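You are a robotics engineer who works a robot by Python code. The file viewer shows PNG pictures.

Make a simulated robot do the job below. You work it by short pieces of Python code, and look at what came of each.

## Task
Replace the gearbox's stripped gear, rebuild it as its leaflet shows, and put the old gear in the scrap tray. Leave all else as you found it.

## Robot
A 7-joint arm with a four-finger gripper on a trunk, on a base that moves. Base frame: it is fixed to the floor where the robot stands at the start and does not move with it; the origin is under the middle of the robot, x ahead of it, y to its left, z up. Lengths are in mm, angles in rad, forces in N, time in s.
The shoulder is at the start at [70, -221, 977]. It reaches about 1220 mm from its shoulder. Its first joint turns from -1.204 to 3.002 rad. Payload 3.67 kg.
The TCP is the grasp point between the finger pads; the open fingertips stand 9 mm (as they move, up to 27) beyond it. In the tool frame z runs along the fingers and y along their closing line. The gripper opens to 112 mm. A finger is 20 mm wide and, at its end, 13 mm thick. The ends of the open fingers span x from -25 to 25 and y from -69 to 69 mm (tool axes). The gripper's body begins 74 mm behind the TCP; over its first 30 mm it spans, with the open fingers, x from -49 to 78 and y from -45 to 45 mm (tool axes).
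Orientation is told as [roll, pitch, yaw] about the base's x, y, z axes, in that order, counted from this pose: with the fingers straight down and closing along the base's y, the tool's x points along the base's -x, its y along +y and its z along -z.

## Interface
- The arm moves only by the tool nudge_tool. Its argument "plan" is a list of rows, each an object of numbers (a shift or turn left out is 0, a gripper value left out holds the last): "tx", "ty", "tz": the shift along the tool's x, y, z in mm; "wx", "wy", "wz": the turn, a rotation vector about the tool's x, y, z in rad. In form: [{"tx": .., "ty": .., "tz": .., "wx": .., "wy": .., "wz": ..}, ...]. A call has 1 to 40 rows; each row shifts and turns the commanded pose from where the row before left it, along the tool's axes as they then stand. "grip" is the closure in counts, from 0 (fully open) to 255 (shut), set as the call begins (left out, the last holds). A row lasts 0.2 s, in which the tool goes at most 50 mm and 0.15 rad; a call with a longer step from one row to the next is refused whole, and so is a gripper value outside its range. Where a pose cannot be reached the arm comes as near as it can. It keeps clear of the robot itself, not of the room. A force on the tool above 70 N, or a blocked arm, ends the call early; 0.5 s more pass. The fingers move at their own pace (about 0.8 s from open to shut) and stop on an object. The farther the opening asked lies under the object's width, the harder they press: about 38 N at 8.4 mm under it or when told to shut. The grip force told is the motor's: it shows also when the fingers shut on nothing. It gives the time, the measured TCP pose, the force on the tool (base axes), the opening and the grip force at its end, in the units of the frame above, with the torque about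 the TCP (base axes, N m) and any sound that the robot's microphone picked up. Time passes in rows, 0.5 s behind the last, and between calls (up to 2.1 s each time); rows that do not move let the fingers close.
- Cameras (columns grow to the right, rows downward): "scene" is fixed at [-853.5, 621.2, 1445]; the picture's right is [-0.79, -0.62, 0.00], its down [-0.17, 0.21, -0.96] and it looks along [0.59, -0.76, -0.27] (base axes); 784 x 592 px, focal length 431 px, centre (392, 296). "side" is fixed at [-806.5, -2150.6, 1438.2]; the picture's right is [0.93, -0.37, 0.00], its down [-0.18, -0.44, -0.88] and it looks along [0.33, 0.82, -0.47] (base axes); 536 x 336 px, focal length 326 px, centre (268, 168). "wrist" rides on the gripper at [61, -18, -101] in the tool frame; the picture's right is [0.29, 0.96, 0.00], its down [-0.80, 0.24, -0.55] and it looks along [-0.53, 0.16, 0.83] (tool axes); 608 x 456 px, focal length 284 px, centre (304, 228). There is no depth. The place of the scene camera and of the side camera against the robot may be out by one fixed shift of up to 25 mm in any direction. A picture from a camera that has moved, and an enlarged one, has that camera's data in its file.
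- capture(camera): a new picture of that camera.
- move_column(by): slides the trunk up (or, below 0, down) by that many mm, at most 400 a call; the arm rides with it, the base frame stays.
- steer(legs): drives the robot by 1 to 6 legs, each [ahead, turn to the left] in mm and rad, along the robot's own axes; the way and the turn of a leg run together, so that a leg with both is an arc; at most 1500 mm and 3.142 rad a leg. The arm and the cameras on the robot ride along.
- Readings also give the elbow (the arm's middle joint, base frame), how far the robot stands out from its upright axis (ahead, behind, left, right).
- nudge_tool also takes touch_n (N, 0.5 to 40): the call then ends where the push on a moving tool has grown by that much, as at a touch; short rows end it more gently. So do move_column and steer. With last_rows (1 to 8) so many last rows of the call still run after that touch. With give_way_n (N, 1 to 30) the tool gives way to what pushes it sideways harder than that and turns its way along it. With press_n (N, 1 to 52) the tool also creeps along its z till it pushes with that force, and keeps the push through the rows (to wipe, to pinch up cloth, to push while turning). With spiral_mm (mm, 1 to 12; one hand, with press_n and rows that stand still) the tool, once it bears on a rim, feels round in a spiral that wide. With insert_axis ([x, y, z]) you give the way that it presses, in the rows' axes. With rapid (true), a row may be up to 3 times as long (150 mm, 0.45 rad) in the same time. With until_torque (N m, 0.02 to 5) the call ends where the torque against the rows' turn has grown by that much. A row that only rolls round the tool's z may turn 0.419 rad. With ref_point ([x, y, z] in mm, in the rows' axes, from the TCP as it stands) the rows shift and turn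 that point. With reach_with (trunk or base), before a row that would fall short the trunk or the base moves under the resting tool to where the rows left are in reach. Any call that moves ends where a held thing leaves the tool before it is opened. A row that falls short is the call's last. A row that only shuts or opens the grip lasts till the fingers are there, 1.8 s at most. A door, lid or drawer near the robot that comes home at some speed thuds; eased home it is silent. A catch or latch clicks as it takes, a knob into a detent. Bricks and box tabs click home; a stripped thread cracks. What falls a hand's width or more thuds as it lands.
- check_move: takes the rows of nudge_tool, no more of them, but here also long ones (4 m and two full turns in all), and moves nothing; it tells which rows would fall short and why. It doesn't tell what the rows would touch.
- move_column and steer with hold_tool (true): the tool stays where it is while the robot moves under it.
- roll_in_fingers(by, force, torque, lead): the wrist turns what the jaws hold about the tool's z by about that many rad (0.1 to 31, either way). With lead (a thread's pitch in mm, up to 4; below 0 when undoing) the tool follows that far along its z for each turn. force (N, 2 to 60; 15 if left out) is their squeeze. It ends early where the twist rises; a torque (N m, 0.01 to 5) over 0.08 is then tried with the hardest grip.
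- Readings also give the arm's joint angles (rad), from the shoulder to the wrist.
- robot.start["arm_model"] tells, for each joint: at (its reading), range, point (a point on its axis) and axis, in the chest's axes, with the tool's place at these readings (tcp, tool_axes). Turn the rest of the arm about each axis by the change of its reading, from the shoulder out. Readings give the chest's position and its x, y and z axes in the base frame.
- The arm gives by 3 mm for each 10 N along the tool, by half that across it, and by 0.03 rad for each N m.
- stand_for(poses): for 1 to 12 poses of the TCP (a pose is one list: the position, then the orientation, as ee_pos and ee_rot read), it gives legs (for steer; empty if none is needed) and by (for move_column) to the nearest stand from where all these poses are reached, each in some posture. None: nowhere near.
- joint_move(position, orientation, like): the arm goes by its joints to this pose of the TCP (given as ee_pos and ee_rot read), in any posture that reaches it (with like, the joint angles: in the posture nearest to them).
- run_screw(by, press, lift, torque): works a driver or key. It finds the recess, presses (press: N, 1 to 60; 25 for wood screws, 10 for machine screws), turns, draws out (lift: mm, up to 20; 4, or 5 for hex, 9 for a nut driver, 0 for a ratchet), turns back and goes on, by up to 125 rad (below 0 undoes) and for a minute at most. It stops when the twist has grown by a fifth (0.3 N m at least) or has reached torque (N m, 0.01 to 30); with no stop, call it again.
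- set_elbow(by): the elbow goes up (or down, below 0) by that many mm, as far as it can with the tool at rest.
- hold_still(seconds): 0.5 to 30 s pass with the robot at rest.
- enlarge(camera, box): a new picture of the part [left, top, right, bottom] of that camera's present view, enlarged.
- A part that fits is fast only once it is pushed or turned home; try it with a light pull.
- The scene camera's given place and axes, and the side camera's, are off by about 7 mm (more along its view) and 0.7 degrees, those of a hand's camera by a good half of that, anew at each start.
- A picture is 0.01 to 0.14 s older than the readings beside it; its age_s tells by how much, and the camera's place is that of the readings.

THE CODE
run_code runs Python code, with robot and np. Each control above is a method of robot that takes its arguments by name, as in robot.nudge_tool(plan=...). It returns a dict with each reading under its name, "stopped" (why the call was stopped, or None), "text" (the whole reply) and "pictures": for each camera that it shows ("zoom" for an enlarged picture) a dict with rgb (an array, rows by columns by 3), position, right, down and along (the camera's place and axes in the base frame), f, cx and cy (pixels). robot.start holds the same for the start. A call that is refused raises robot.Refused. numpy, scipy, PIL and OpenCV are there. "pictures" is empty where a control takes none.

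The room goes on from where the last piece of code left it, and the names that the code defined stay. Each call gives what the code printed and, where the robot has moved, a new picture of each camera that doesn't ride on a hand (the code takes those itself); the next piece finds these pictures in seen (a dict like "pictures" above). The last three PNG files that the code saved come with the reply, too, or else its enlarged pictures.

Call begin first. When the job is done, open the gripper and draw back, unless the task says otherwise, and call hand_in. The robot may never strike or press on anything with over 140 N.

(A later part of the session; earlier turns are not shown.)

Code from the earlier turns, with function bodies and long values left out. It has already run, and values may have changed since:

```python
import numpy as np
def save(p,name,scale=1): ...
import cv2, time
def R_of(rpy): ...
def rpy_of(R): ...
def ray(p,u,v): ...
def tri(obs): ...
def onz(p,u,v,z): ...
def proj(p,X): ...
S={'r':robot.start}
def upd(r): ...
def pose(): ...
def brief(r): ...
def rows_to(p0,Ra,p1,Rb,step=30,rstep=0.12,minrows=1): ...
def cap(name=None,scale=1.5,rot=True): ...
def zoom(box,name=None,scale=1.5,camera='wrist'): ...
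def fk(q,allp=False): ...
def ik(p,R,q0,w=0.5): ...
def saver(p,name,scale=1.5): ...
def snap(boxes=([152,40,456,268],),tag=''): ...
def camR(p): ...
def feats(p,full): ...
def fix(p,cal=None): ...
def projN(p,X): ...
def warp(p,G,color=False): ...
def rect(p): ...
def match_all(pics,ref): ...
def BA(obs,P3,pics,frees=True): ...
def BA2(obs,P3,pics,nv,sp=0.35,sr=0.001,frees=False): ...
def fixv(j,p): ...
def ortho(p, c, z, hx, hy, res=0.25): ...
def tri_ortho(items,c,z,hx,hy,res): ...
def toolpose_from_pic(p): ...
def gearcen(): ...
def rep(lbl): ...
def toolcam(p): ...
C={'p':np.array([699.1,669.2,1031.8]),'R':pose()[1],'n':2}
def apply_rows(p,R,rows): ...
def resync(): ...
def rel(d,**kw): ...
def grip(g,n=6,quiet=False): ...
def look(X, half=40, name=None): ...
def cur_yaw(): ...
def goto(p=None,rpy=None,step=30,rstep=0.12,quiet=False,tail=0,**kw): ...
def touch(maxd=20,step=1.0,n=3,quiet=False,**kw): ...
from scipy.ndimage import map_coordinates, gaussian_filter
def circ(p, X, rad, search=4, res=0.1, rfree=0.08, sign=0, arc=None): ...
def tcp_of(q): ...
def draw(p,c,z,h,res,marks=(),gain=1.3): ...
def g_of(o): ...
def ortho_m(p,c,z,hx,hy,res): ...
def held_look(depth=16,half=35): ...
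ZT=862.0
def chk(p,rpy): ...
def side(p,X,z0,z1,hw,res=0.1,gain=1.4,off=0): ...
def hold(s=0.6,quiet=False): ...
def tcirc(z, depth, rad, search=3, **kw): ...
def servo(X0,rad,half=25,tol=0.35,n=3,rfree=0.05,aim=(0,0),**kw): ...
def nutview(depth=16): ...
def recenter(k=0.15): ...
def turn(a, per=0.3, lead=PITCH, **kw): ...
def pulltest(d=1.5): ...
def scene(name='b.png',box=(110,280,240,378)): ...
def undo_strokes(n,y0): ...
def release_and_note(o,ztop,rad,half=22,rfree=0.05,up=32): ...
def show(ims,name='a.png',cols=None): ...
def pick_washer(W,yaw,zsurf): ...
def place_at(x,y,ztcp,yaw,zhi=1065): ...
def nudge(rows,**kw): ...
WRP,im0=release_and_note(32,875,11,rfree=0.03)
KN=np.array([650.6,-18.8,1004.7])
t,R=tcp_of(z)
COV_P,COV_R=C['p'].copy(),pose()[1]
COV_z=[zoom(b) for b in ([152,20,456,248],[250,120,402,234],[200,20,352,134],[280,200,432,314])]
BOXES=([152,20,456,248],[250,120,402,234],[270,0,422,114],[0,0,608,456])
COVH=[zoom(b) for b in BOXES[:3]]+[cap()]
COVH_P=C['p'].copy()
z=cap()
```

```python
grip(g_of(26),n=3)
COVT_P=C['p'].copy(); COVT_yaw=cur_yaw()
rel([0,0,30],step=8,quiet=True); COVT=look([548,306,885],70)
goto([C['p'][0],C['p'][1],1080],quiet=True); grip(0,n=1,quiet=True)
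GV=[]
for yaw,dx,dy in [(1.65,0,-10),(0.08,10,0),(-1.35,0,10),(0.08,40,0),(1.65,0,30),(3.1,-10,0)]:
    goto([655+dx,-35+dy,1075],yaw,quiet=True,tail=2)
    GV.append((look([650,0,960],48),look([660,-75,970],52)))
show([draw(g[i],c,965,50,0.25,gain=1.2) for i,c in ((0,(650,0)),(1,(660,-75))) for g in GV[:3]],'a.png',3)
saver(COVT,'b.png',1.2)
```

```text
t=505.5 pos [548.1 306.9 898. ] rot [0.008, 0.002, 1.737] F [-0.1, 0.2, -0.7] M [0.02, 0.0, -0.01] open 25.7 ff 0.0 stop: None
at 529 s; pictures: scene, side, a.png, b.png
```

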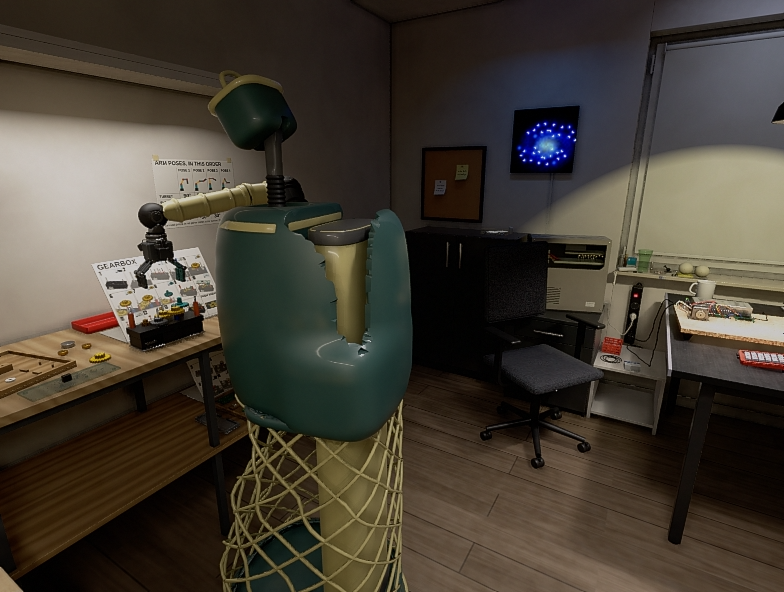

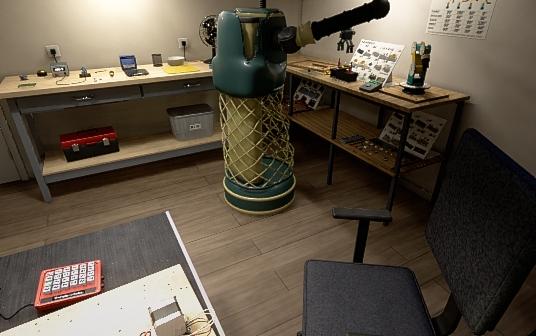

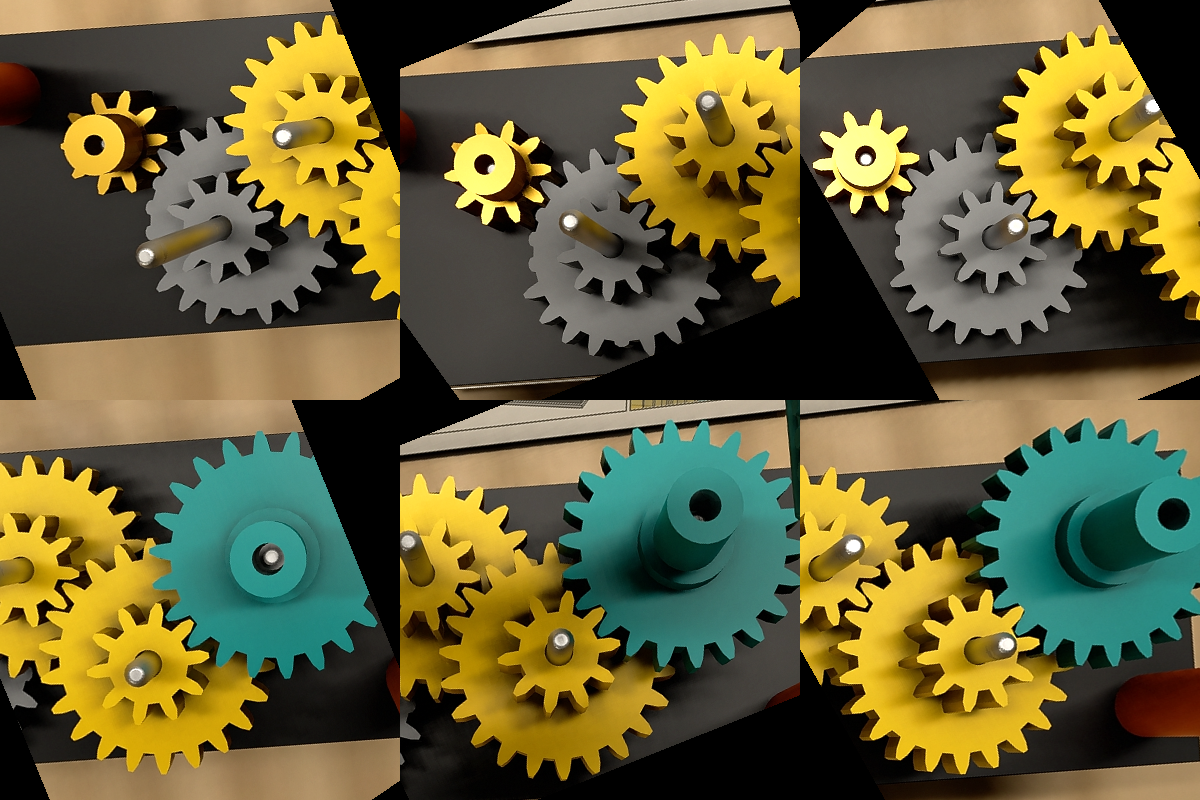

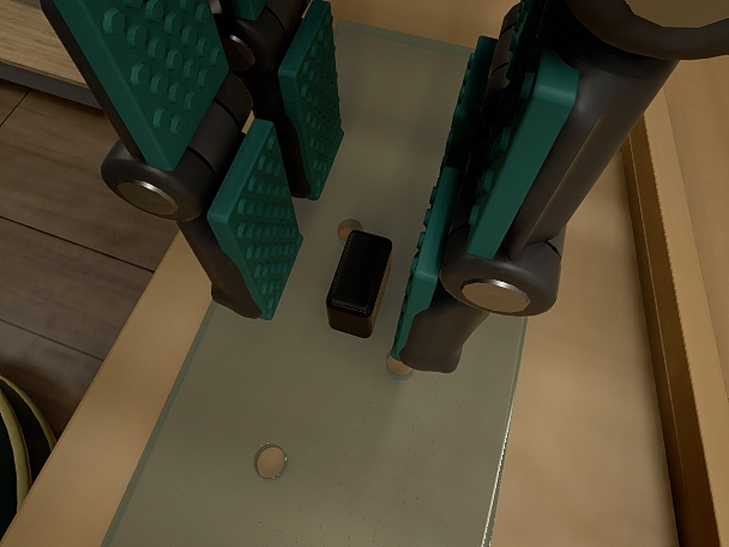

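```python
from scipy.optimize import minimize
def outline(N):
    Rp=1.25*N
    prof=[(Rp-3.0,1.6),(Rp-1.5,1.62),(Rp,1.42),(Rp+1.0,1.05),(Rp+1.9,0.66)] if N>12 else [(Rp-3.0,1.5),(Rp-1.5,1.55),(Rp,1.42),(Rp+1.0,1.05),(Rp+1.9,0.62)]
    P=[];Nn=[]
    for sg in(1,-1):
        for (r0,w0),(r1,w1) in zip(prof[:-1],prof[1:]):
            for f in(0.25,0.75):
                P.append((r0+(r1-r0)*f,sg*(w0+(w1-w0)*f))); n=np.array([w0-w1,sg*(r1-r0)]); Nn.append(n/np.linalg.norm(n))
    for w in(-0.3,0.3): P.append((Rp+1.95,w)); Nn.append((1,0))
    P=np.array(P);Nn=np.array(Nn);a=np.arange(N)*2*np.pi/N
    Z=(P[:,0]+1j*P[:,1])[None]*np.exp(1j*a)[:,None];ZN=(Nn[:,0]+1j*Nn[:,1])[None]*np.exp(1j*a)[:,None]
    return Z.ravel(),ZN.ravel()
def gearfit(p,X,N,search=2.0,res=0.1,sfree=True,ph=None):
    Z,ZN=outline(N); h=1.25*N+3+search+1.5
    im=ortho(p,X,X[2],h,h,res).astype(float); g=gaussian_filter(np.log(im.sum(2)+30),1.3); valid=cv2.erode((im.sum(2)>0).astype(np.uint8),np.ones((9,9)))
    g2=gaussian_filter(np.log(im[...,1]+15)-np.log(im[...,2]+15),1.3)
    def sc(c,phi,s=1.0,e=0.25):
        c=np.atleast_1d(c)[:,None]; E=np.exp(1j*phi); A=c+(Z*s+e*ZN)*E;B=c+(Z*s-e*ZN)*E
        f=lambda G,Q,o=1:map_coordinates(G,[(h-Q.real)/res-0.5,(h-Q.imag)/res-0.5],order=o)
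        return (np.sqrt(np.abs(f(g,A)-f(g,B))+np.abs(f(g2,A)-f(g2,B)))*f(valid,A,0)).mean(1)
    a=np.arange(-search,search+.01,0.33);cc=(a[:,None]+1j*a[None]).ravel();best=(-1,)
    for phi in (np.arange(0,2*np.pi/N,0.3/(1.25*N)) if ph is None else ph+np.arange(-3,4)*0.3/(1.25*N)):
        s=sc(cc,phi);i=s.argmax()
        if s[i]>best[0]: best=(s[i],cc[i].real,cc[i].imag,phi*1.25*N,0.)
    o=minimize(lambda x:-sc(x[0]+1j*x[1],x[2]/(1.25*N),1+sfree*x[3]/(1.25*N))[0],best[1:],method='Nelder-Mead',options=dict(xatol=0.01,fatol=1e-4,initial_simplex=np.array(best[1:])+np.r_[np.zeros((1,4)),0.15*np.eye(4)]))
    return np.array([X[0]+o.x[0],X[1]+o.x[1],X[2]]),(o.x[2]/(1.25*N))%(2*np.pi/N),1+sfree*o.x[3]/(1.25*N),-o.fun
def drawgear(p,c,z,h,res,gs,gain=1.2):
    im=draw(p,c,z,h,res,gain=gain)
    for X,phi,N in gs:
        Z,_=outline(N); Q=X[0]+1j*X[1]+Z*np.exp(1j*phi)
        for q in Q:
            uv=proj(p,[q.real,q.imag,X[2]]); W=onz(p,*uv,z)
            cv2.circle(im,(int((c[1]+h-W[1])/res),int((c[0]+h-W[0])/res)),1,(255,0,255),-1)
    return im
S1=np.array([640.2,-0.3]);S2=np.array([666.8,-30.5]);S3=np.array([645.4,-64.2]);S4=np.array([672,-94.3]);SM_=np.array([659.5,34.5])
FIT={}
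for nm,S_,z,N,i in [('mp',SM_,943,10,0),('p1',S1,953.5,10,0),('w1',S1,941.3,22,0),('p2',S2,964.5,10,0),('w2',S2,952.3,22,0),('p3',S3,975.5,10,1),('w3',S3,963.3,22,1),('w4',S4,974.3,22,1)]:
    fs=[gearfit(g[i],np.array([*S_,z]),N,search=2.5 if nm!='mp' else 4) for g in GV]
    X,e=tri([(g[i],*proj(g[i],f[0])) for g,f in zip(GV,fs)])
    FIT[nm]=(X,np.median([f[1] for f in fs]),N)
    print(nm,X,e,'ph',np.degrees([f[1] for f in fs]).round(1),'s',np.round([f[2] for f in fs],3).tolist())
show([drawgear(GV[1][0],(650,0),960,50,0.13,[FIT[k] for k in('mp','p1','w1','p2','w2')]),drawgear(GV[1][1],(660,-75),970,50,0.13,[FIT[k] for k in('p3','w3','w4')])])
```

```text
mp [662.82  33.97 943.22] [0.08, 0.82, 0.39, 0.61, 0.05, 0.55] ph [22.2 22.1 22.2 22.  22.1 22. ] s [1.026, 1.028, 1.025, 1.028, 1.03, 1.016]
p1 [641.13  -0.77 948.74] [0.42, 1.3, 0.78, 0.39, 1.15, 1.44] ph [32.4 35.9 32.6 34.2 33.1 32.4] s [0.999, 0.999, 1.018, 0.998, 0.996, 1.008]
w1 [641.35   0.34 943.37] [0.82, 1.54, 0.37, 0.04, 0.64, 0.86] ph [ 2.6 12.7 15.8 16.2 16.1 16.1] s [1.002, 1.0, 1.013, 1.014, 1.015, 1.013]
p2 [667.47 -30.3  964.93] [0.06, 0.82, 0.39, 0.61, 0.06, 0.44] ph [14.  13.8 13.9 13.9 13.9 13.9] s [1.014, 1.007, 1.02, 1.014, 1.009, 1.015]
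w2 [667.62 -30.29 952.67] [0.08, 0.72, 0.34, 0.57, 0.2, 0.39] ph [4.7 4.6 4.2 4.2 4.6 4. ] s [1.014, 1.01, 1.015, 1.011, 1.014, 1.014]
p3 [645.75 -64.19 975.82] [0.15, 0.82, 0.48, 0.49, 0.05, 0.36] ph [26.4 26.3 26.4 26.2 26.5 26.6] s [1.016, 1.005, 1.02, 1.011, 1.018, 0.99]
w3 [645.76 -64.22 963.74] [0.17, 0.83, 0.45, 0.46, 0.07, 0.36] ph [3.4 3.4 3.5 3.3 3.5 3.3] s [1.015, 1.017, 1.019, 1.013, 1.016, 1.005]
w4 [671.66 -93.93 975.09] [0.13, 0.82, 0.42, 0.51, 0.07, 0.34] ph [6.5 6.5 6.6 6.5 6.5 6.4] s [1.017, 1.016, 1.016, 1.016, 1.018, 1.018]
at 529 s; pictures: a.png
```

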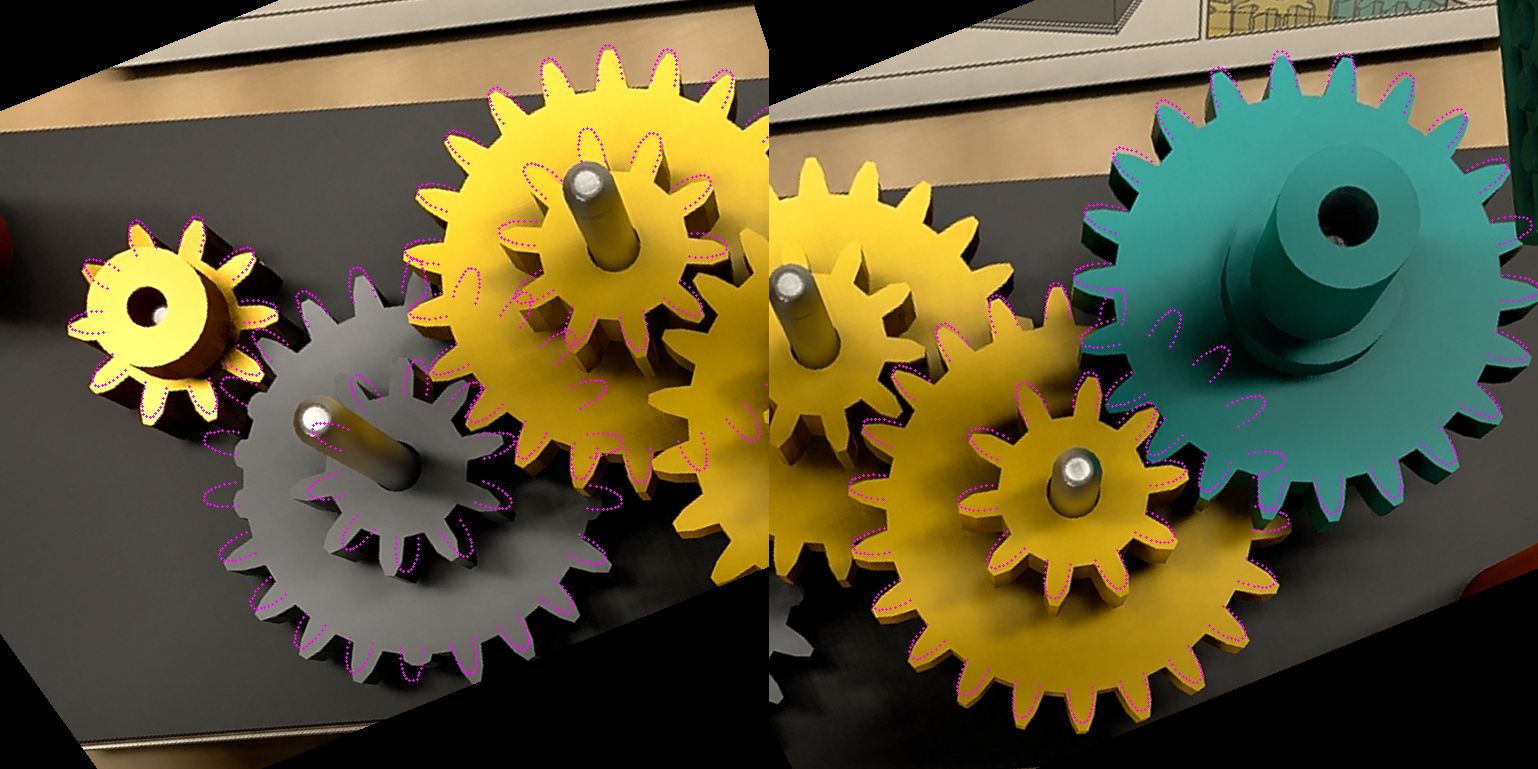

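```python
def multi(X0,rad,i,views=None,**kw):
    vs=[g[i] for g in GV] if views is None else views
    fs=[circ(p,np.array(X0,float),rad,**kw) for p in vs]
    X,e=tri([(p,*proj(p,f[0])) for p,f in zip(vs,fs)]); print(X,e,'r',np.round([f[1] for f in fs],2).tolist()); return X
T1_=multi([640.5,-0.3,989.3],1.55,0,search=2,rfree=0.15,sign=-1)
T2_=multi([667.3,-30.3,989.3],1.55,0,search=2,rfree=0.15,sign=-1)
T3_=multi([645.7,-64.2,989.3],1.55,1,search=2,rfree=0.15,sign=-1)
HB=multi([671.7,-94,996],3.35,1,search=3)
HB2=multi(HB,8.3,1,search=1.5,rfree=0.1)
goto([HB[0],HB[1],1075],0.72,quiet=True); grip(g_of(28),n=2,quiet=True)
goto([HB[0],HB[1],1030],0.72,step=10,tail=1)
z,X,r_=servo(HB,3.35,half=35,tol=0.5)
show([draw(z,HB,HB[2],35,0.1,[(X,r_)],1.2),side(z,X,965,1005,20,0.06)])
```

```text
[640.99   0.08 989.8 ] [0.22, 0.78, 0.39, 0.67, 0.06, 0.56] r [1.73, 1.4, 1.44, 1.41, 1.49, 1.51]
[667.5  -30.29 989.62] [0.15, 0.73, 0.29, 0.53, 0.07, 0.46] r [1.44, 1.4, 1.36, 1.42, 1.44, 1.49]
[645.74 -64.24 989.84] [0.17, 0.84, 0.41, 0.53, 0.06, 0.37] r [1.46, 1.41, 1.47, 1.44, 1.47, 1.5]
[ 671.22  -91.88 1002.65] [2.13, 2.12, 0.59, 1.15, 6.71, 1.66] r [3.45, 3.43, 3.43, 3.45, 0.1, 3.42]
[ 671.73  -93.16 1000.79] [0.66, 1.34, 0.55, 0.25, 3.04, 0.79] r [7.91, 7.91, 7.91, 7.9, 9.15, 7.92]
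t=536.1 pos [ 671.2  -90.5 1029.6] rot [-0.002, 0.003, 0.718] F [0.0, 0.0, -0.4] M [0.02, 0.01, 0.02] open 28.3 ff 0.1 stop: None
  servo X [ 669.51  -95.44 1002.65] r 3.31 s 8.5 d [-0.51 -3.59]
  servo X [ 670.49  -94.25 1002.65] r 3.31 s 8.6 d [-0.04  0.46]
at 537 s; pictures: scene, side, a.png
```

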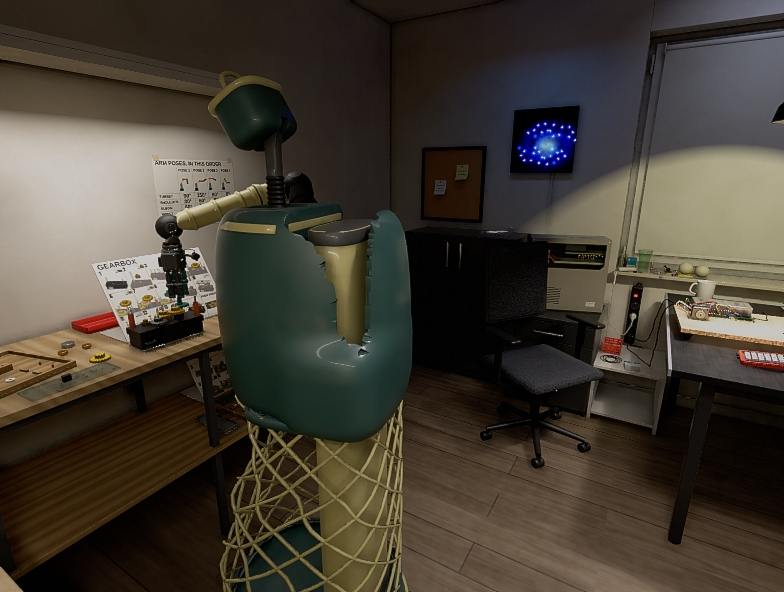

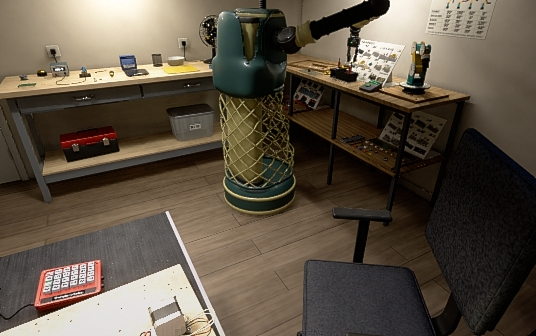

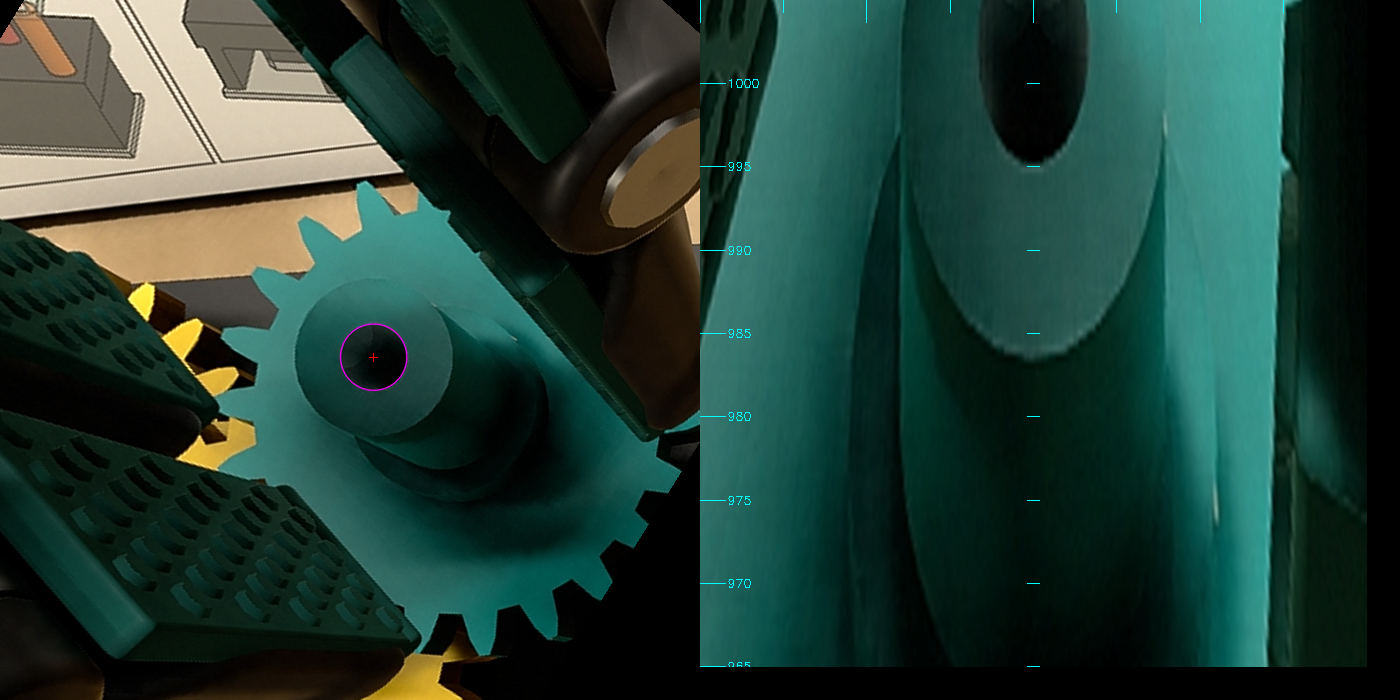

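```python
vs=[GV[i][1] for i in(0,1,2,3,5)]
HB=multi([671.7,-94,1000],3.35,1,views=vs,search=2)
goto([HB[0],HB[1],1020],0.72,step=4,touch_n=4,quiet=True)
z,X,r_=servo(HB,3.35,half=35,tol=0.5)
goto([C['p'][0],C['p'][1],1010],0.72,step=2,touch_n=4)
z,X,r_=servo(HB,3.35,half=35,tol=0.5,n=2)
grip(g_of(18),n=2,quiet=True); grip(g_of(5),n=4); print(recenter()); hold()
TE_P=C['p'].copy(); TE_yaw=S['r']['ee_rot'][2]
TEZ=held_look(10,35); print(tcirc(TEZ,10,3.35)[:3])
for k in range(5):
    r=nudge([dict(tz=-1.4)]*5+[dict(tx=0.)]*2,touch_n=4); brief(r)
    if r['stopped']: break
z=held_look(10,35); print(tcirc(z,10,3.35)[:3]); show([TEZ['rgb'][::-1,::-1],z['rgb'][::-1,::-1]]); scene()
```

```text
[ 671.69  -93.95 1000.31] [0.16, 0.77, 0.39, 0.5, 0.26] r [3.38, 3.36, 3.35, 3.37, 3.35]
  servo X [ 670.32  -93.8  1000.31] r 3.37 s 9.1 d [-0.47  0.7 ]
  servo X [ 672.04  -93.01 1000.31] r 3.36 s 9.6 d [ 0.42 -0.16]
t=539.8 pos [ 671.1  -93.8 1009.3] rot [-0.002, 0.003, 0.718] F [-0.3, 0.5, 0.4] M [0.01, -0.01, 0.04] open 28.3 ff 0.1 stop: None
  servo X [ 671.33  -94.1  1000.31] r 3.36 s 10.6 d [ 0.2  -0.29]
t=541.8 pos [ 671.   -94.1 1008.9] rot [-0.001, -0.005, 0.721] F [-0.3, -0.8, 0.7] M [0.02, 0.02, -0.01] open 10.7 ff 21.6 stop: None
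[-0.3 -0.2  0.5]
t=542.9 pos [ 671.   -94.1 1008.9] rot [-0.001, -0.005, 0.721] F [0.4, -0.7, -0.9] M [0.01, 0.0, -0.01] open 10.7 ff 21.6 stop: None
(array([-0.96,  0.41, 10.  ]), np.float64(3.3936959825046644), np.float64(6.271592432684925))
t=544.5 pos [ 670.6  -94.7 1016.8] rot [-0.001, -0.005, 0.721] F [-0.2, -0.5, -0.1] M [0.01, -0.01, 0.01] open 10.7 ff 21.7 stop: None
t=546.1 pos [ 670.3  -93.1 1022.8] rot [-0.001, -0.005, 0.721] F [-0.5, 0.4, -1.4] M [-0.01, -0.02, -0.01] open 10.7 ff 21.8 stop: None
t=547.7 pos [ 671.6  -94.4 1031.3] rot [0.001, -0.005, 0.721] F [-0.6, 0.0, 0.0] M [-0.01, 0.0, 0.02] open 10.7 ff 21.4 stop: None
t=549.3 pos [ 671.6  -93.8 1037.2] rot [-0.001, -0.005, 0.721] F [0.1, 1.0, -0.3] M [0.04, -0.02, 0.02] open 10.7 ff 21.0 stop: None
t=550.9 pos [ 671.3  -92.2 1044.8] rot [-0.001, -0.005, 0.721] F [0.4, 0.6, -1.1] M [-0.03, -0.03, -0.02] open 10.7 ff 21.4 stop: None
(array([-1.01,  0.31, 10.  ]), np.float64(3.4084263889391275), np.float64(4.336148204862657))
at 551 s; pictures: scene, side, a.png, b.png
```

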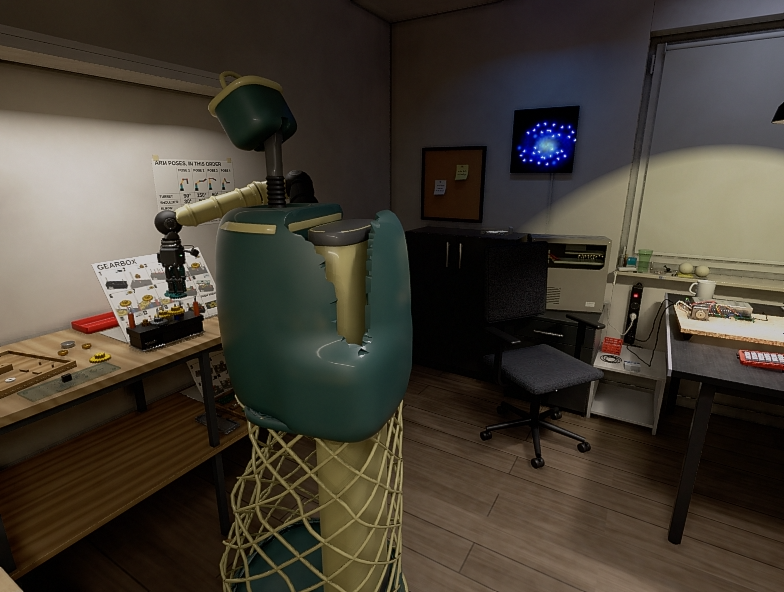

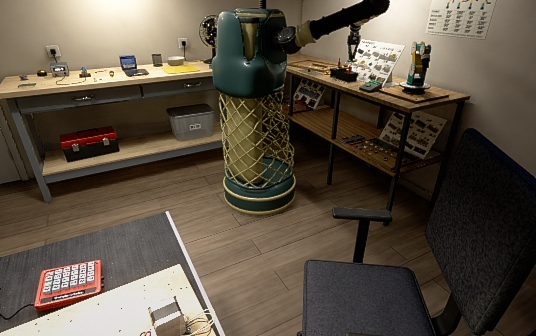

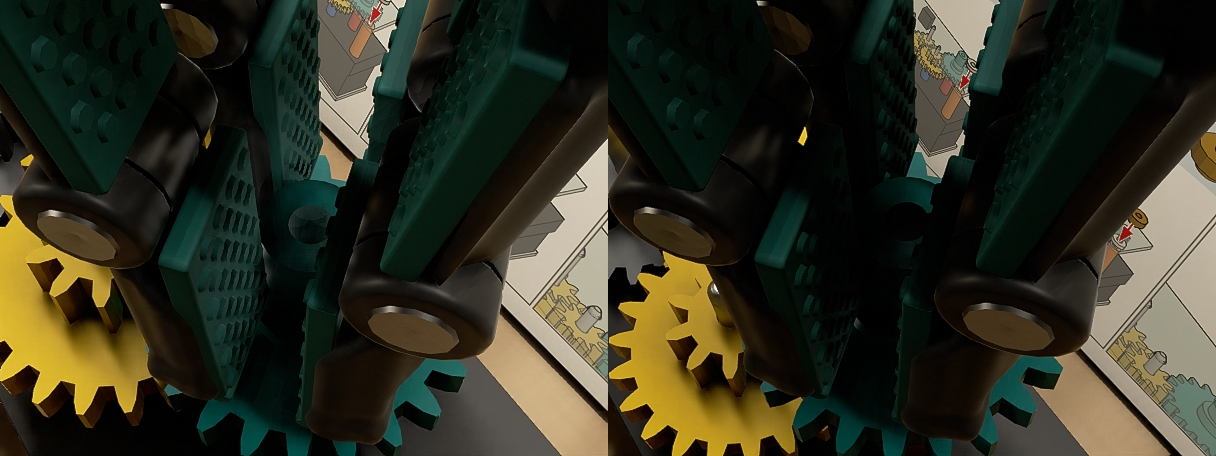

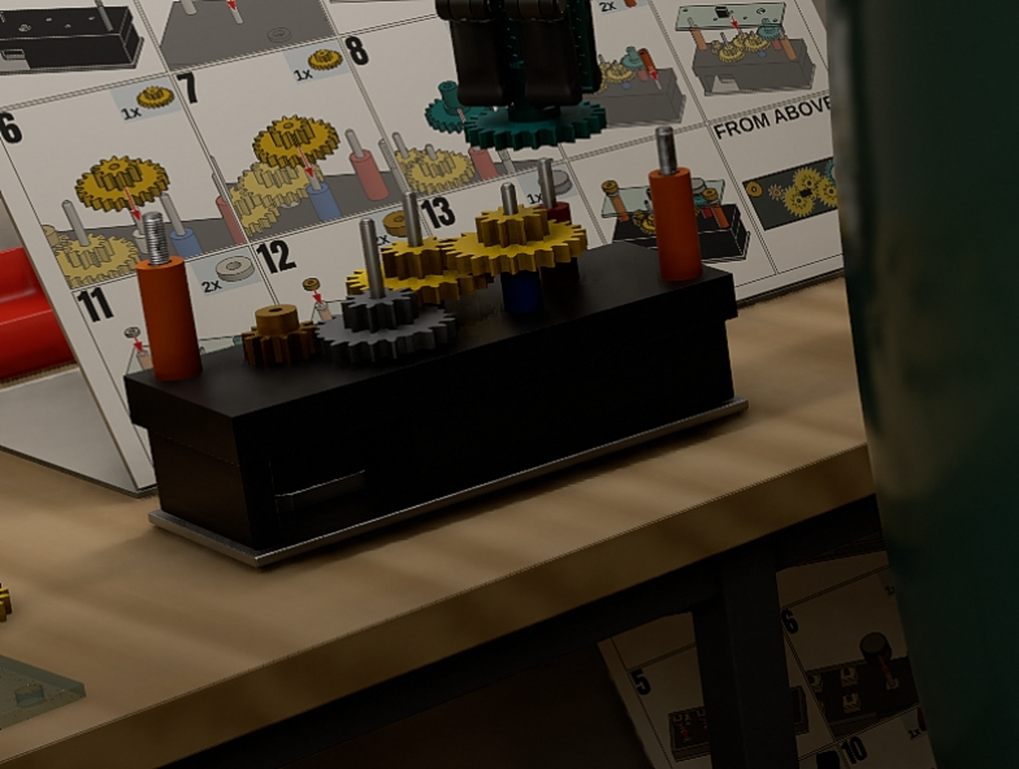

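```python
r=place_at(700,-235,904.5,0.12,zhi=1075)
TEP,im0=release_and_note(30,ZT+33.3,3.35,half=35,up=30)
goto([C['p'][0],C['p'][1],1070],quiet=True)
S1=T1_[:2].copy();S2=T2_[:2].copy();S3=T3_[:2].copy();S4=HB[:2].copy()
# finger footprint clearance
def clear(c,yaw,half_open,others):
    out=[]
    for o,rad in others:
        d=o-c; l=abs(d@[np.cos(yaw),np.sin(yaw)]); w=abs(d@[-np.sin(yaw),np.cos(yaw)])
        dx=max(5-l,l-25,0); dy=max(12-w,w-(half_open+15),0); out.append(np.hypot(dx,dy)-rad)
    return np.round(out,1)
for k in range(-4,5):
    y=np.radians(26.4+36*k-90)
    print('G3',round(y,3),clear(S3,y,17,[(S2,3),(S4,7.5)]))
for k in range(-4,7):
    y=np.radians(13.9+36*k-90)
    print('G2',round(y,3),clear(S2,y,17,[(S1,3),(S3,3),(S4,7.5)]))
show([im0])
```

```text
t=559.2 pos [ 699.6 -235.1  903.5] rot [-0.002, 0.0, 0.12] F [0.4, 1.3, 0.4] M [0.01, -0.01, -0.02] open 10.7 ff 20.9 stop: stopped in row 14: the force on the tool changed by as much as was asked; the commanded pose now lies on the row's line, as far along as the tool got
placed at [ 700.16 -234.86  895.3 ] 3.3713243686798373 5.89979898890314
G3 -3.623 [5.3 4.3]
G3 -2.995 [-1.5 -6.3]
G3 -2.367 [11.6  0.4]
G3 -1.738 [ 9.1 -7.5]
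G3 -1.11 [-0.4  5.8]
G3 -0.482 [5.3 4.3]
G3 0.147 [-1.5 -6.3]
G3 0.775 [11.6  0.4]
G3 1.403 [ 9.1 -7.5]
G2 -3.841 [12.9  5.  16.3]
G2 -3.213 [ 0.6  0.4 23.7]
G2 -2.585 [ 4.8  8.4 17.3]
G2 -1.957 [ 1.  12.4 24.9]
G2 -1.328 [ 7.9 -0.3 30.3]
G2 -0.7 [12.9  5.  16.3]
G2 -0.072 [ 0.6  0.4 23.7]
G2 0.557 [ 4.8  8.4 17.3]
G2 1.185 [ 1.  12.4 24.9]
G2 1.813 [ 7.9 -0.3 30.3]
G2 2.442 [12.9  5.  16.3]
at 563 s; pictures: scene, side, a.png
```

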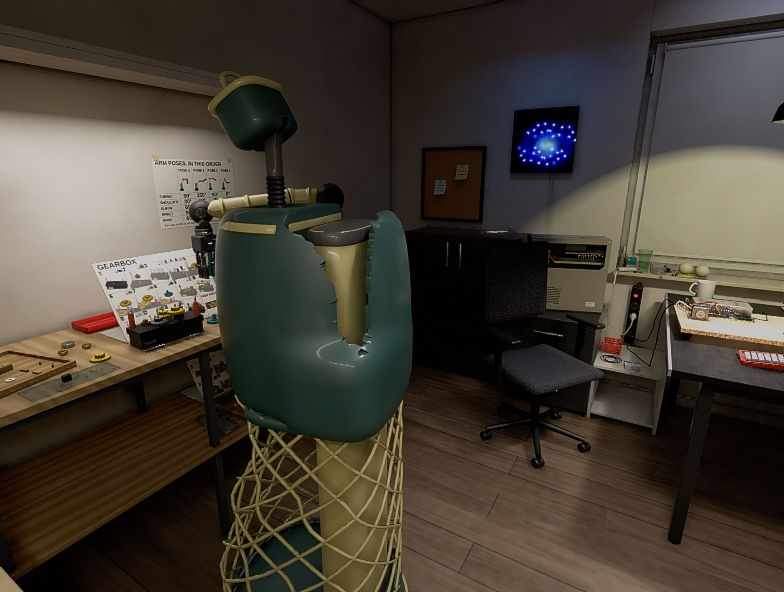

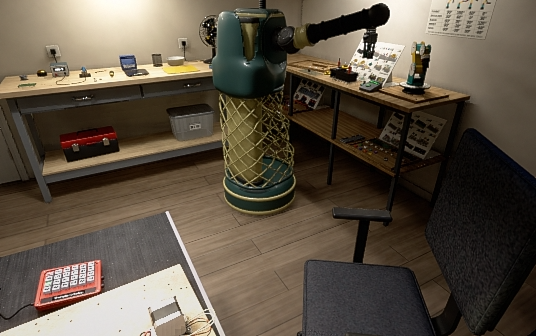

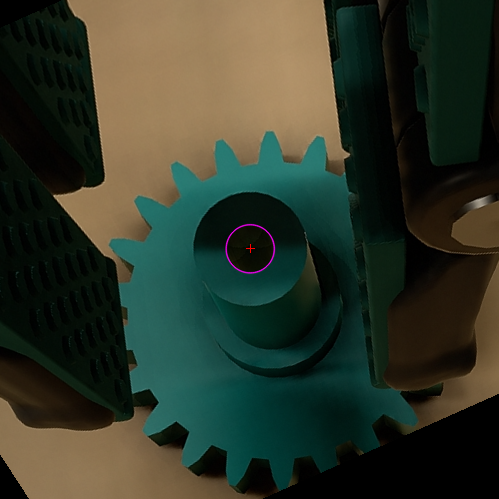

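```python
grip(g_of(34),n=2,quiet=True)
goto([690,-60,1050],-0.41,tail=1)
zs=robot.enlarge(camera='scene',box=[110,220,240,318])['pictures']['zoom']
p_=C['p'].copy(); a=side(zs,p_,1010,1140,65,0.2,2.5)
goto([690,-60,1050],1.16,tail=1)
zs2=robot.enlarge(camera='scene',box=[110,220,240,318])['pictures']['zoom']
b=side(zs2,p_,1010,1140,65,0.2,2.5)
show([a,b])
```

```text
t=565.1 pos [ 691.6  -61.2 1048.5] rot [-0.005, 0.007, -0.41] F [0.5, 0.2, 0.5] M [-0.05, 0.03, 0.0] open 34.0 ff 0.1 stop: None
t=568.2 pos [ 689.6  -58.9 1050.6] rot [-0.003, -0.001, 1.161] F [-0.6, 0.3, 0.3] M [0.01, -0.06, -0.01] open 34.0 ff 0.0 stop: None
at 568 s; pictures: scene, side, a.png
```

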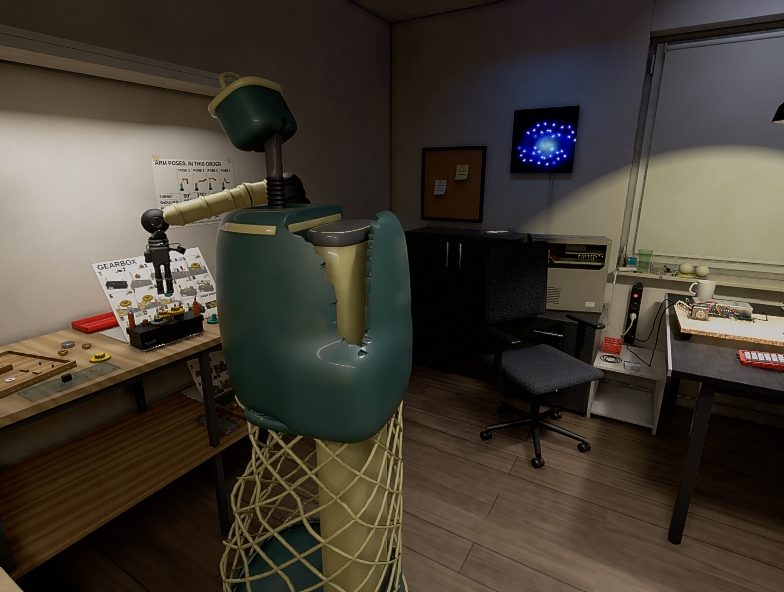

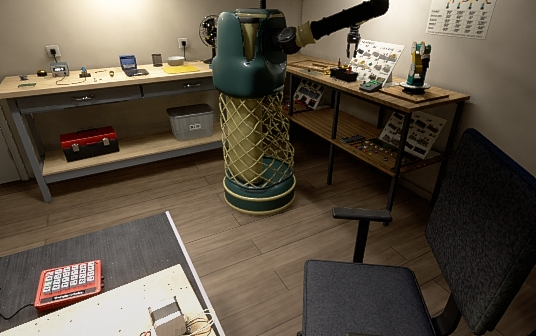

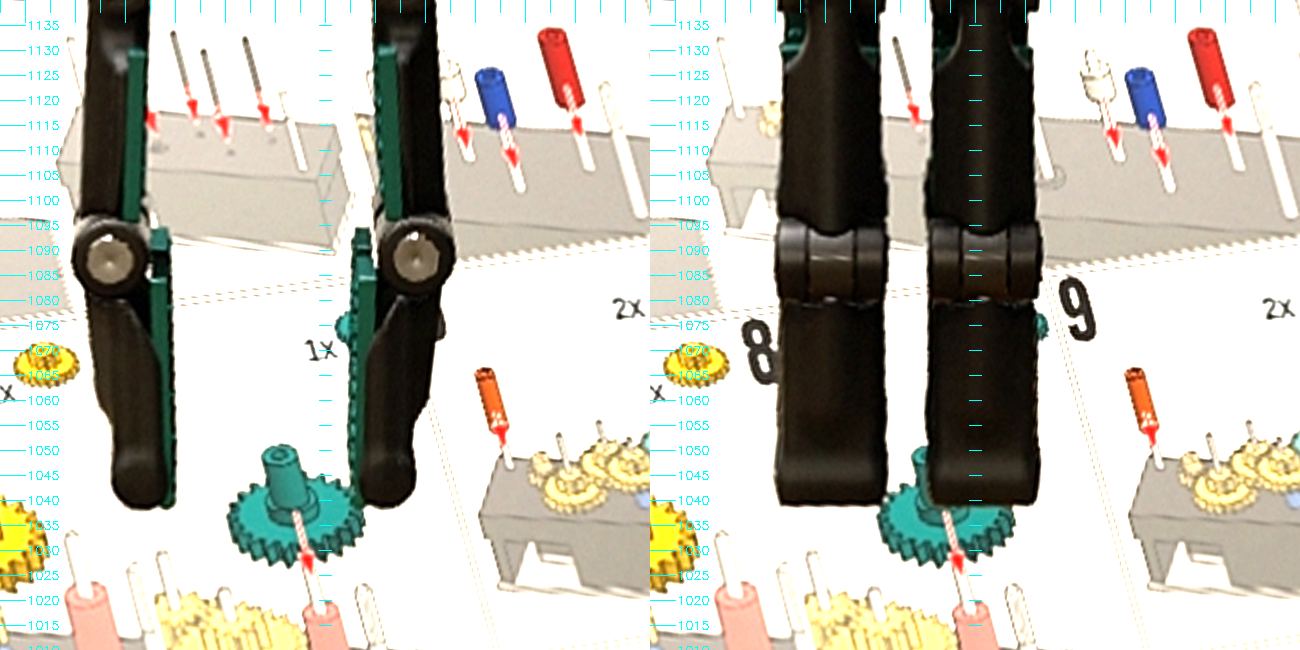

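```python
ZTIP=989.8
def tip_servo(S_,tol=0.5,n=3,aim=(0,0),half=30):
    return servo(np.array([*S_,ZTIP]),1.47,half=half,tol=tol,n=n,rfree=0.12,search=3,sign=-1,aim=aim)
def heldgear(depth,half=36,N=10,search=2):
    z=held_look(depth,half); q=toolcam(z); Fm=np.diag([-1.,1,-1]); q2=dict(q)
    for k in('position','right','down','along'): q2[k]=Fm@q[k]
    X,ph,s,sc=gearfit(q2,np.array([0,0,-depth]),N,search=search)
    print('  held gear (fwd,left)',X,'ph %.1f s %.3f sc %.2f'%(np.degrees(ph),s,sc))
    return X,ph,s,drawgear(q2,(0,0),-depth,25,0.1,[(X,ph,N)],1.5)
def pull_gear(S_,ztop,yaw):
    goto([*S_,1050],yaw,quiet=True); grip(g_of(30),n=2,quiet=True)
    goto([*S_,1024],yaw,step=6,quiet=True,tail=1)
    z,X,r_=tip_servo(S_); im=draw(z,X,ZTIP,25,0.1,[(X,r_)],1.0)
    r=goto([C['p'][0],C['p'][1],ztop+16.3],yaw,step=2,touch_n=3)
    if r['stopped']: show([im]); scene(); return None
    z,X,r_=tip_servo(S_,n=2)
    grip(g_of(26),n=1,quiet=True); grip(g_of(17),n=4); print(recenter()); hold()
    rec=dict(p=C['p'].copy(),yaw=S['r']['ee_rot'][2]); a=heldgear(16.3)
    n=int(np.ceil((ZTIP+4-(ztop-20.3))/7))
    for k in range(n):
        r=nudge([dict(tz=-1.4)]*5+[dict(tx=0.)]*2,touch_n=4); brief(r)
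        if r['stopped']: break
    b=heldgear(16.3); show([im,a[3],b[3]]); scene(); return rec
REC3=pull_gear(S3,975.8,-0.482)
```

```text
servo X [646.2  -63.98 989.8 ] r 1.42 s 14.8 d [0.36 0.59]
  servo X [646.14 -63.97 989.8 ] r 1.42 s 14.6 d [0.56 0.08]
  servo X [645.5  -64.83 989.8 ] r 1.42 s 13.6 d [-0.59 -0.46]
t=577.9 pos [645.8 -63.6 992.1] rot [-0.002, -0.001, -0.484] F [-0.4, -0.2, 0.3] M [-0.01, -0.02, 0.0] open 30.0 ff 0.0 stop: None
  servo X [645.19 -65.05 989.8 ] r 1.45 s 14.0 d [-0.3  -0.92]
  servo X [646.15 -65.1  989.8 ] r 1.45 s 14.5 d [-0.73 -0.12]
t=580.4 pos [646.1 -64.5 992.5] rot [0.003, -0.002, -0.483] F [0.5, -0.1, 1.3] M [0.0, -0.03, 0.02] open 24.7 ff 23.5 stop: None
[0.4 0.7 0.8]
t=581.8 pos [646.1 -64.5 992.5] rot [0.003, -0.002, -0.483] F [0.4, 0.0, 0.1] M [-0.01, -0.02, -0.02] open 24.7 ff 22.7 stop: None
  held gear (fwd,left) [ -0.52   0.05 -16.3 ] ph 18.2 s 1.008 sc 0.72
t=583.4 pos [ 645.7  -64.8 1000. ] rot [0.003, -0.002, -0.483] F [1.3, 0.2, -0.8] M [0.01, -0.01, 0.0] open 24.7 ff 22.2 stop: None
t=585.0 pos [ 646.4  -63.6 1005.5] rot [0.003, -0.002, -0.483] F [0.4, -0.2, 0.3] M [-0.02, 0.02, -0.03] open 24.7 ff 23.2 stop: None
t=586.6 pos [ 644.5  -64.1 1014.3] rot [0.003, -0.002, -0.483] F [-0.1, 0.8, 0.4] M [0.0, 0.04, -0.01] open 24.7 ff 22.4 stop: None
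t=588.2 pos [ 646.3  -64.4 1020.2] rot [0.003, -0.002, -0.483] F [1.2, 0.0, -0.5] M [0.02, 0.0, 0.0] open 24.7 ff 22.2 stop: None
t=589.8 pos [ 646.2  -64.2 1026.1] rot [0.003, -0.002, -0.483] F [0.4, -0.2, 0.4] M [0.01, 0.01, 0.01] open 24.7 ff 22.8 stop: None
t=591.4 pos [ 645.8  -65.2 1034.5] rot [0.003, -0.002, -0.483] F [0.5, 0.6, 0.7] M [-0.01, -0.01, 0.0] open 24.7 ff 22.5 stop: None
  held gear (fwd,left) [ -0.53  -0.01 -16.3 ] ph 18.2 s 1.003 sc 0.72
at 591 s; pictures: scene, side, a.png, b.png
```

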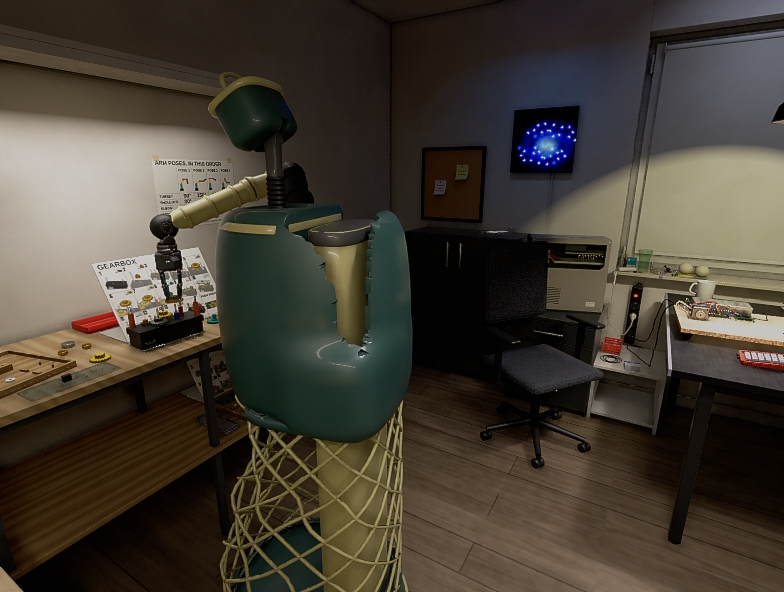

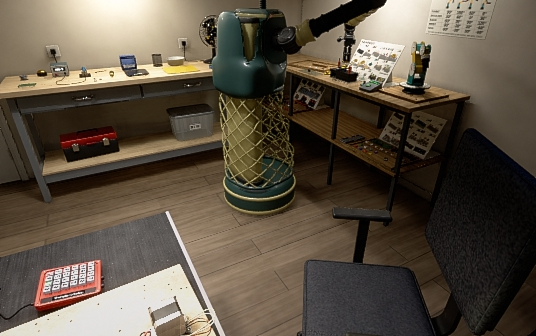

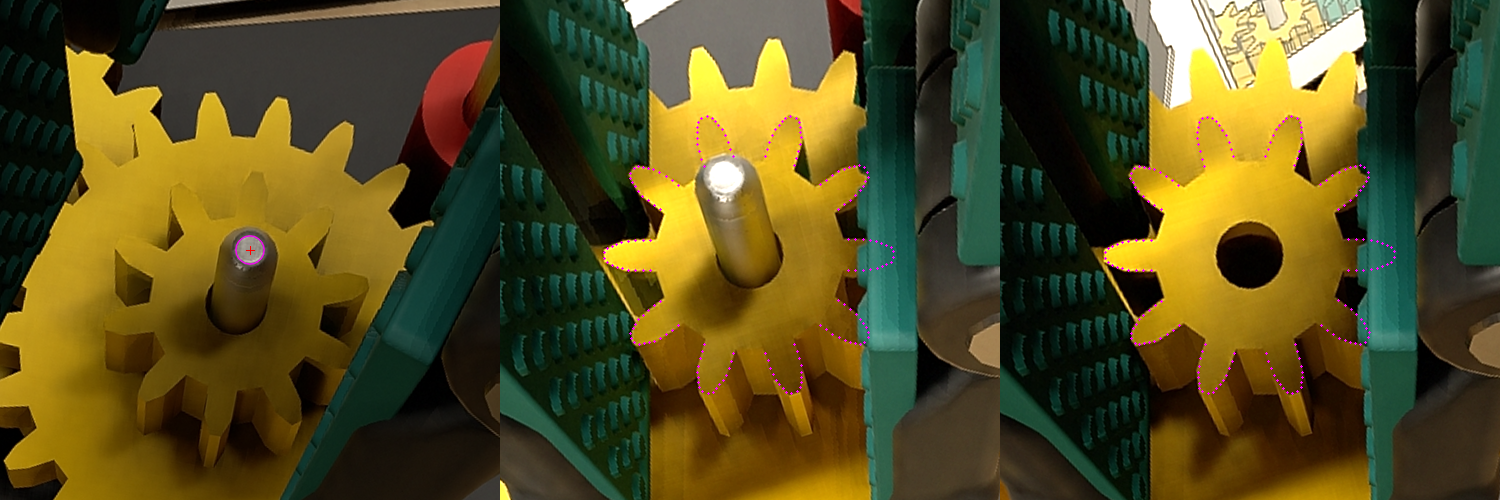

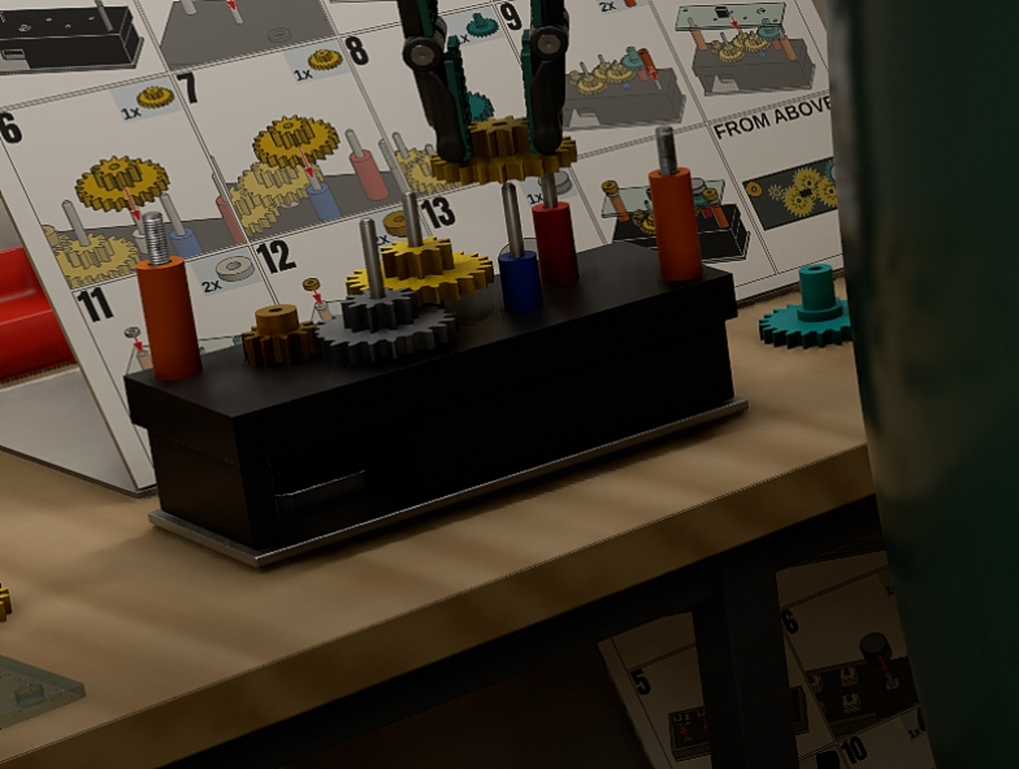

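```python
r=place_at(622,-232,899,0.12,zhi=1075)
G3P,im0=release_and_note(36,ZT+20.3,3.35,half=35,up=30)
goto([C['p'][0],C['p'][1],1065],quiet=True)
goto([*S2,1065],0.557,quiet=True)
REC2=pull_gear(S2,964.9,0.557)
```

```text
t=599.9 pos [ 622.2 -232.7  898.8] rot [0.003, 0.005, 0.122] F [-0.7, 0.0, -0.6] M [-0.01, 0.0, -0.02] open 24.7 ff 22.8 stop: stopped in row 15: the force on the tool changed by as much as was asked; the commanded pose now lies on the row's line, as far along as the tool got
placed at [ 621.86 -231.96  882.3 ] 3.330384205005787 7.846320357744924
  servo X [667.12 -29.76 989.8 ] r 1.45 s 13.3 d [ 0.45 -0.3 ]
  servo X [667.17 -29.74 989.8 ] r 1.44 s 13.9 d [ 0.5  -0.31]
  servo X [665.99 -31.79 989.8 ] r 1.46 s 12.9 d [-0.59 -0.44]
t=614.0 pos [668.5 -30.1 980.4] rot [-0.003, -0.004, 0.556] F [0.4, 0.6, 0.4] M [-0.02, 0.0, 0.01] open 30.3 ff 0.1 stop: None
  servo X [667.11 -27.42 989.8 ] r 1.20 s 9.5 d [-1.22  2.7 ]
  servo X [668.05 -29.51 989.8 ] r 1.83 s 8.2 d [-0.55 -2.9 ]
t=616.4 pos [667.7 -26.6 980.6] rot [-0.003, -0.004, 0.556] F [1.1, -1.8, 1.7] M [-0.03, -0.02, 0.01] open 24.7 ff 22.1 stop: None
[ 1.  -2.3  1.3]
t=617.9 pos [668.4 -27.4 980.6] rot [-0.003, -0.006, 0.556] F [2.4, -0.2, 0.1] M [-0.01, -0.09, 0.02] open 24.7 ff 22.6 stop: None
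  held gear (fwd,left) [ -1.75   0.43 -16.3 ] ph 18.5 s 1.004 sc 0.62
t=619.4 pos [668.4 -28.3 987.2] rot [-0.003, -0.004, 0.556] F [0.6, -0.5, -0.4] M [-0.03, -0.03, -0.02] open 24.7 ff 21.9 stop: None
t=621.0 pos [667.5 -27.3 995.4] rot [-0.003, -0.004, 0.556] F [-0.2, -0.3, -1.1] M [-0.01, 0.01, -0.03] open 24.7 ff 23.2 stop: None
t=622.6 pos [ 666.8  -29.1 1002. ] rot [-0.003, -0.004, 0.556] F [0.0, -0.8, -0.2] M [0.01, 0.01, -0.01] open 24.7 ff 22.6 stop: None
t=624.2 pos [ 667.4  -28.6 1008.1] rot [-0.003, -0.004, 0.556] F [-0.9, -0.1, -0.6] M [0.0, -0.03, -0.02] open 24.7 ff 22.5 stop: None
t=626.0 pos [ 667.6  -27.8 1016.1] rot [-0.003, -0.004, 0.556] F [-0.3, -0.6, -0.2] M [0.0, -0.04, 0.01] open 24.7 ff 23.0 stop: None
t=627.6 pos [ 667.2  -28.3 1023.6] rot [-0.003, -0.004, 0.556] F [0.2, -0.6, -0.4] M [-0.01, 0.01, -0.03] open 24.7 ff 22.4 stop: None
t=629.2 pos [ 666.6  -27.9 1029.6] rot [-0.003, -0.004, 0.556] F [0.7, 1.1, 0.1] M [-0.01, 0.01, 0.0] open 24.7 ff 22.0 stop: None
t=630.8 pos [ 667.4  -28.5 1037.2] rot [-0.003, -0.004, 0.556] F [0.1, -0.6, -0.2] M [0.0, -0.01, 0.0] open 24.7 ff 23.0 stop: None
  held gear (fwd,left) [ -1.74   0.41 -16.3 ] ph 18.4 s 1.009 sc 0.65
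at 631 s; pictures: scene, side, a.png, b.png
```

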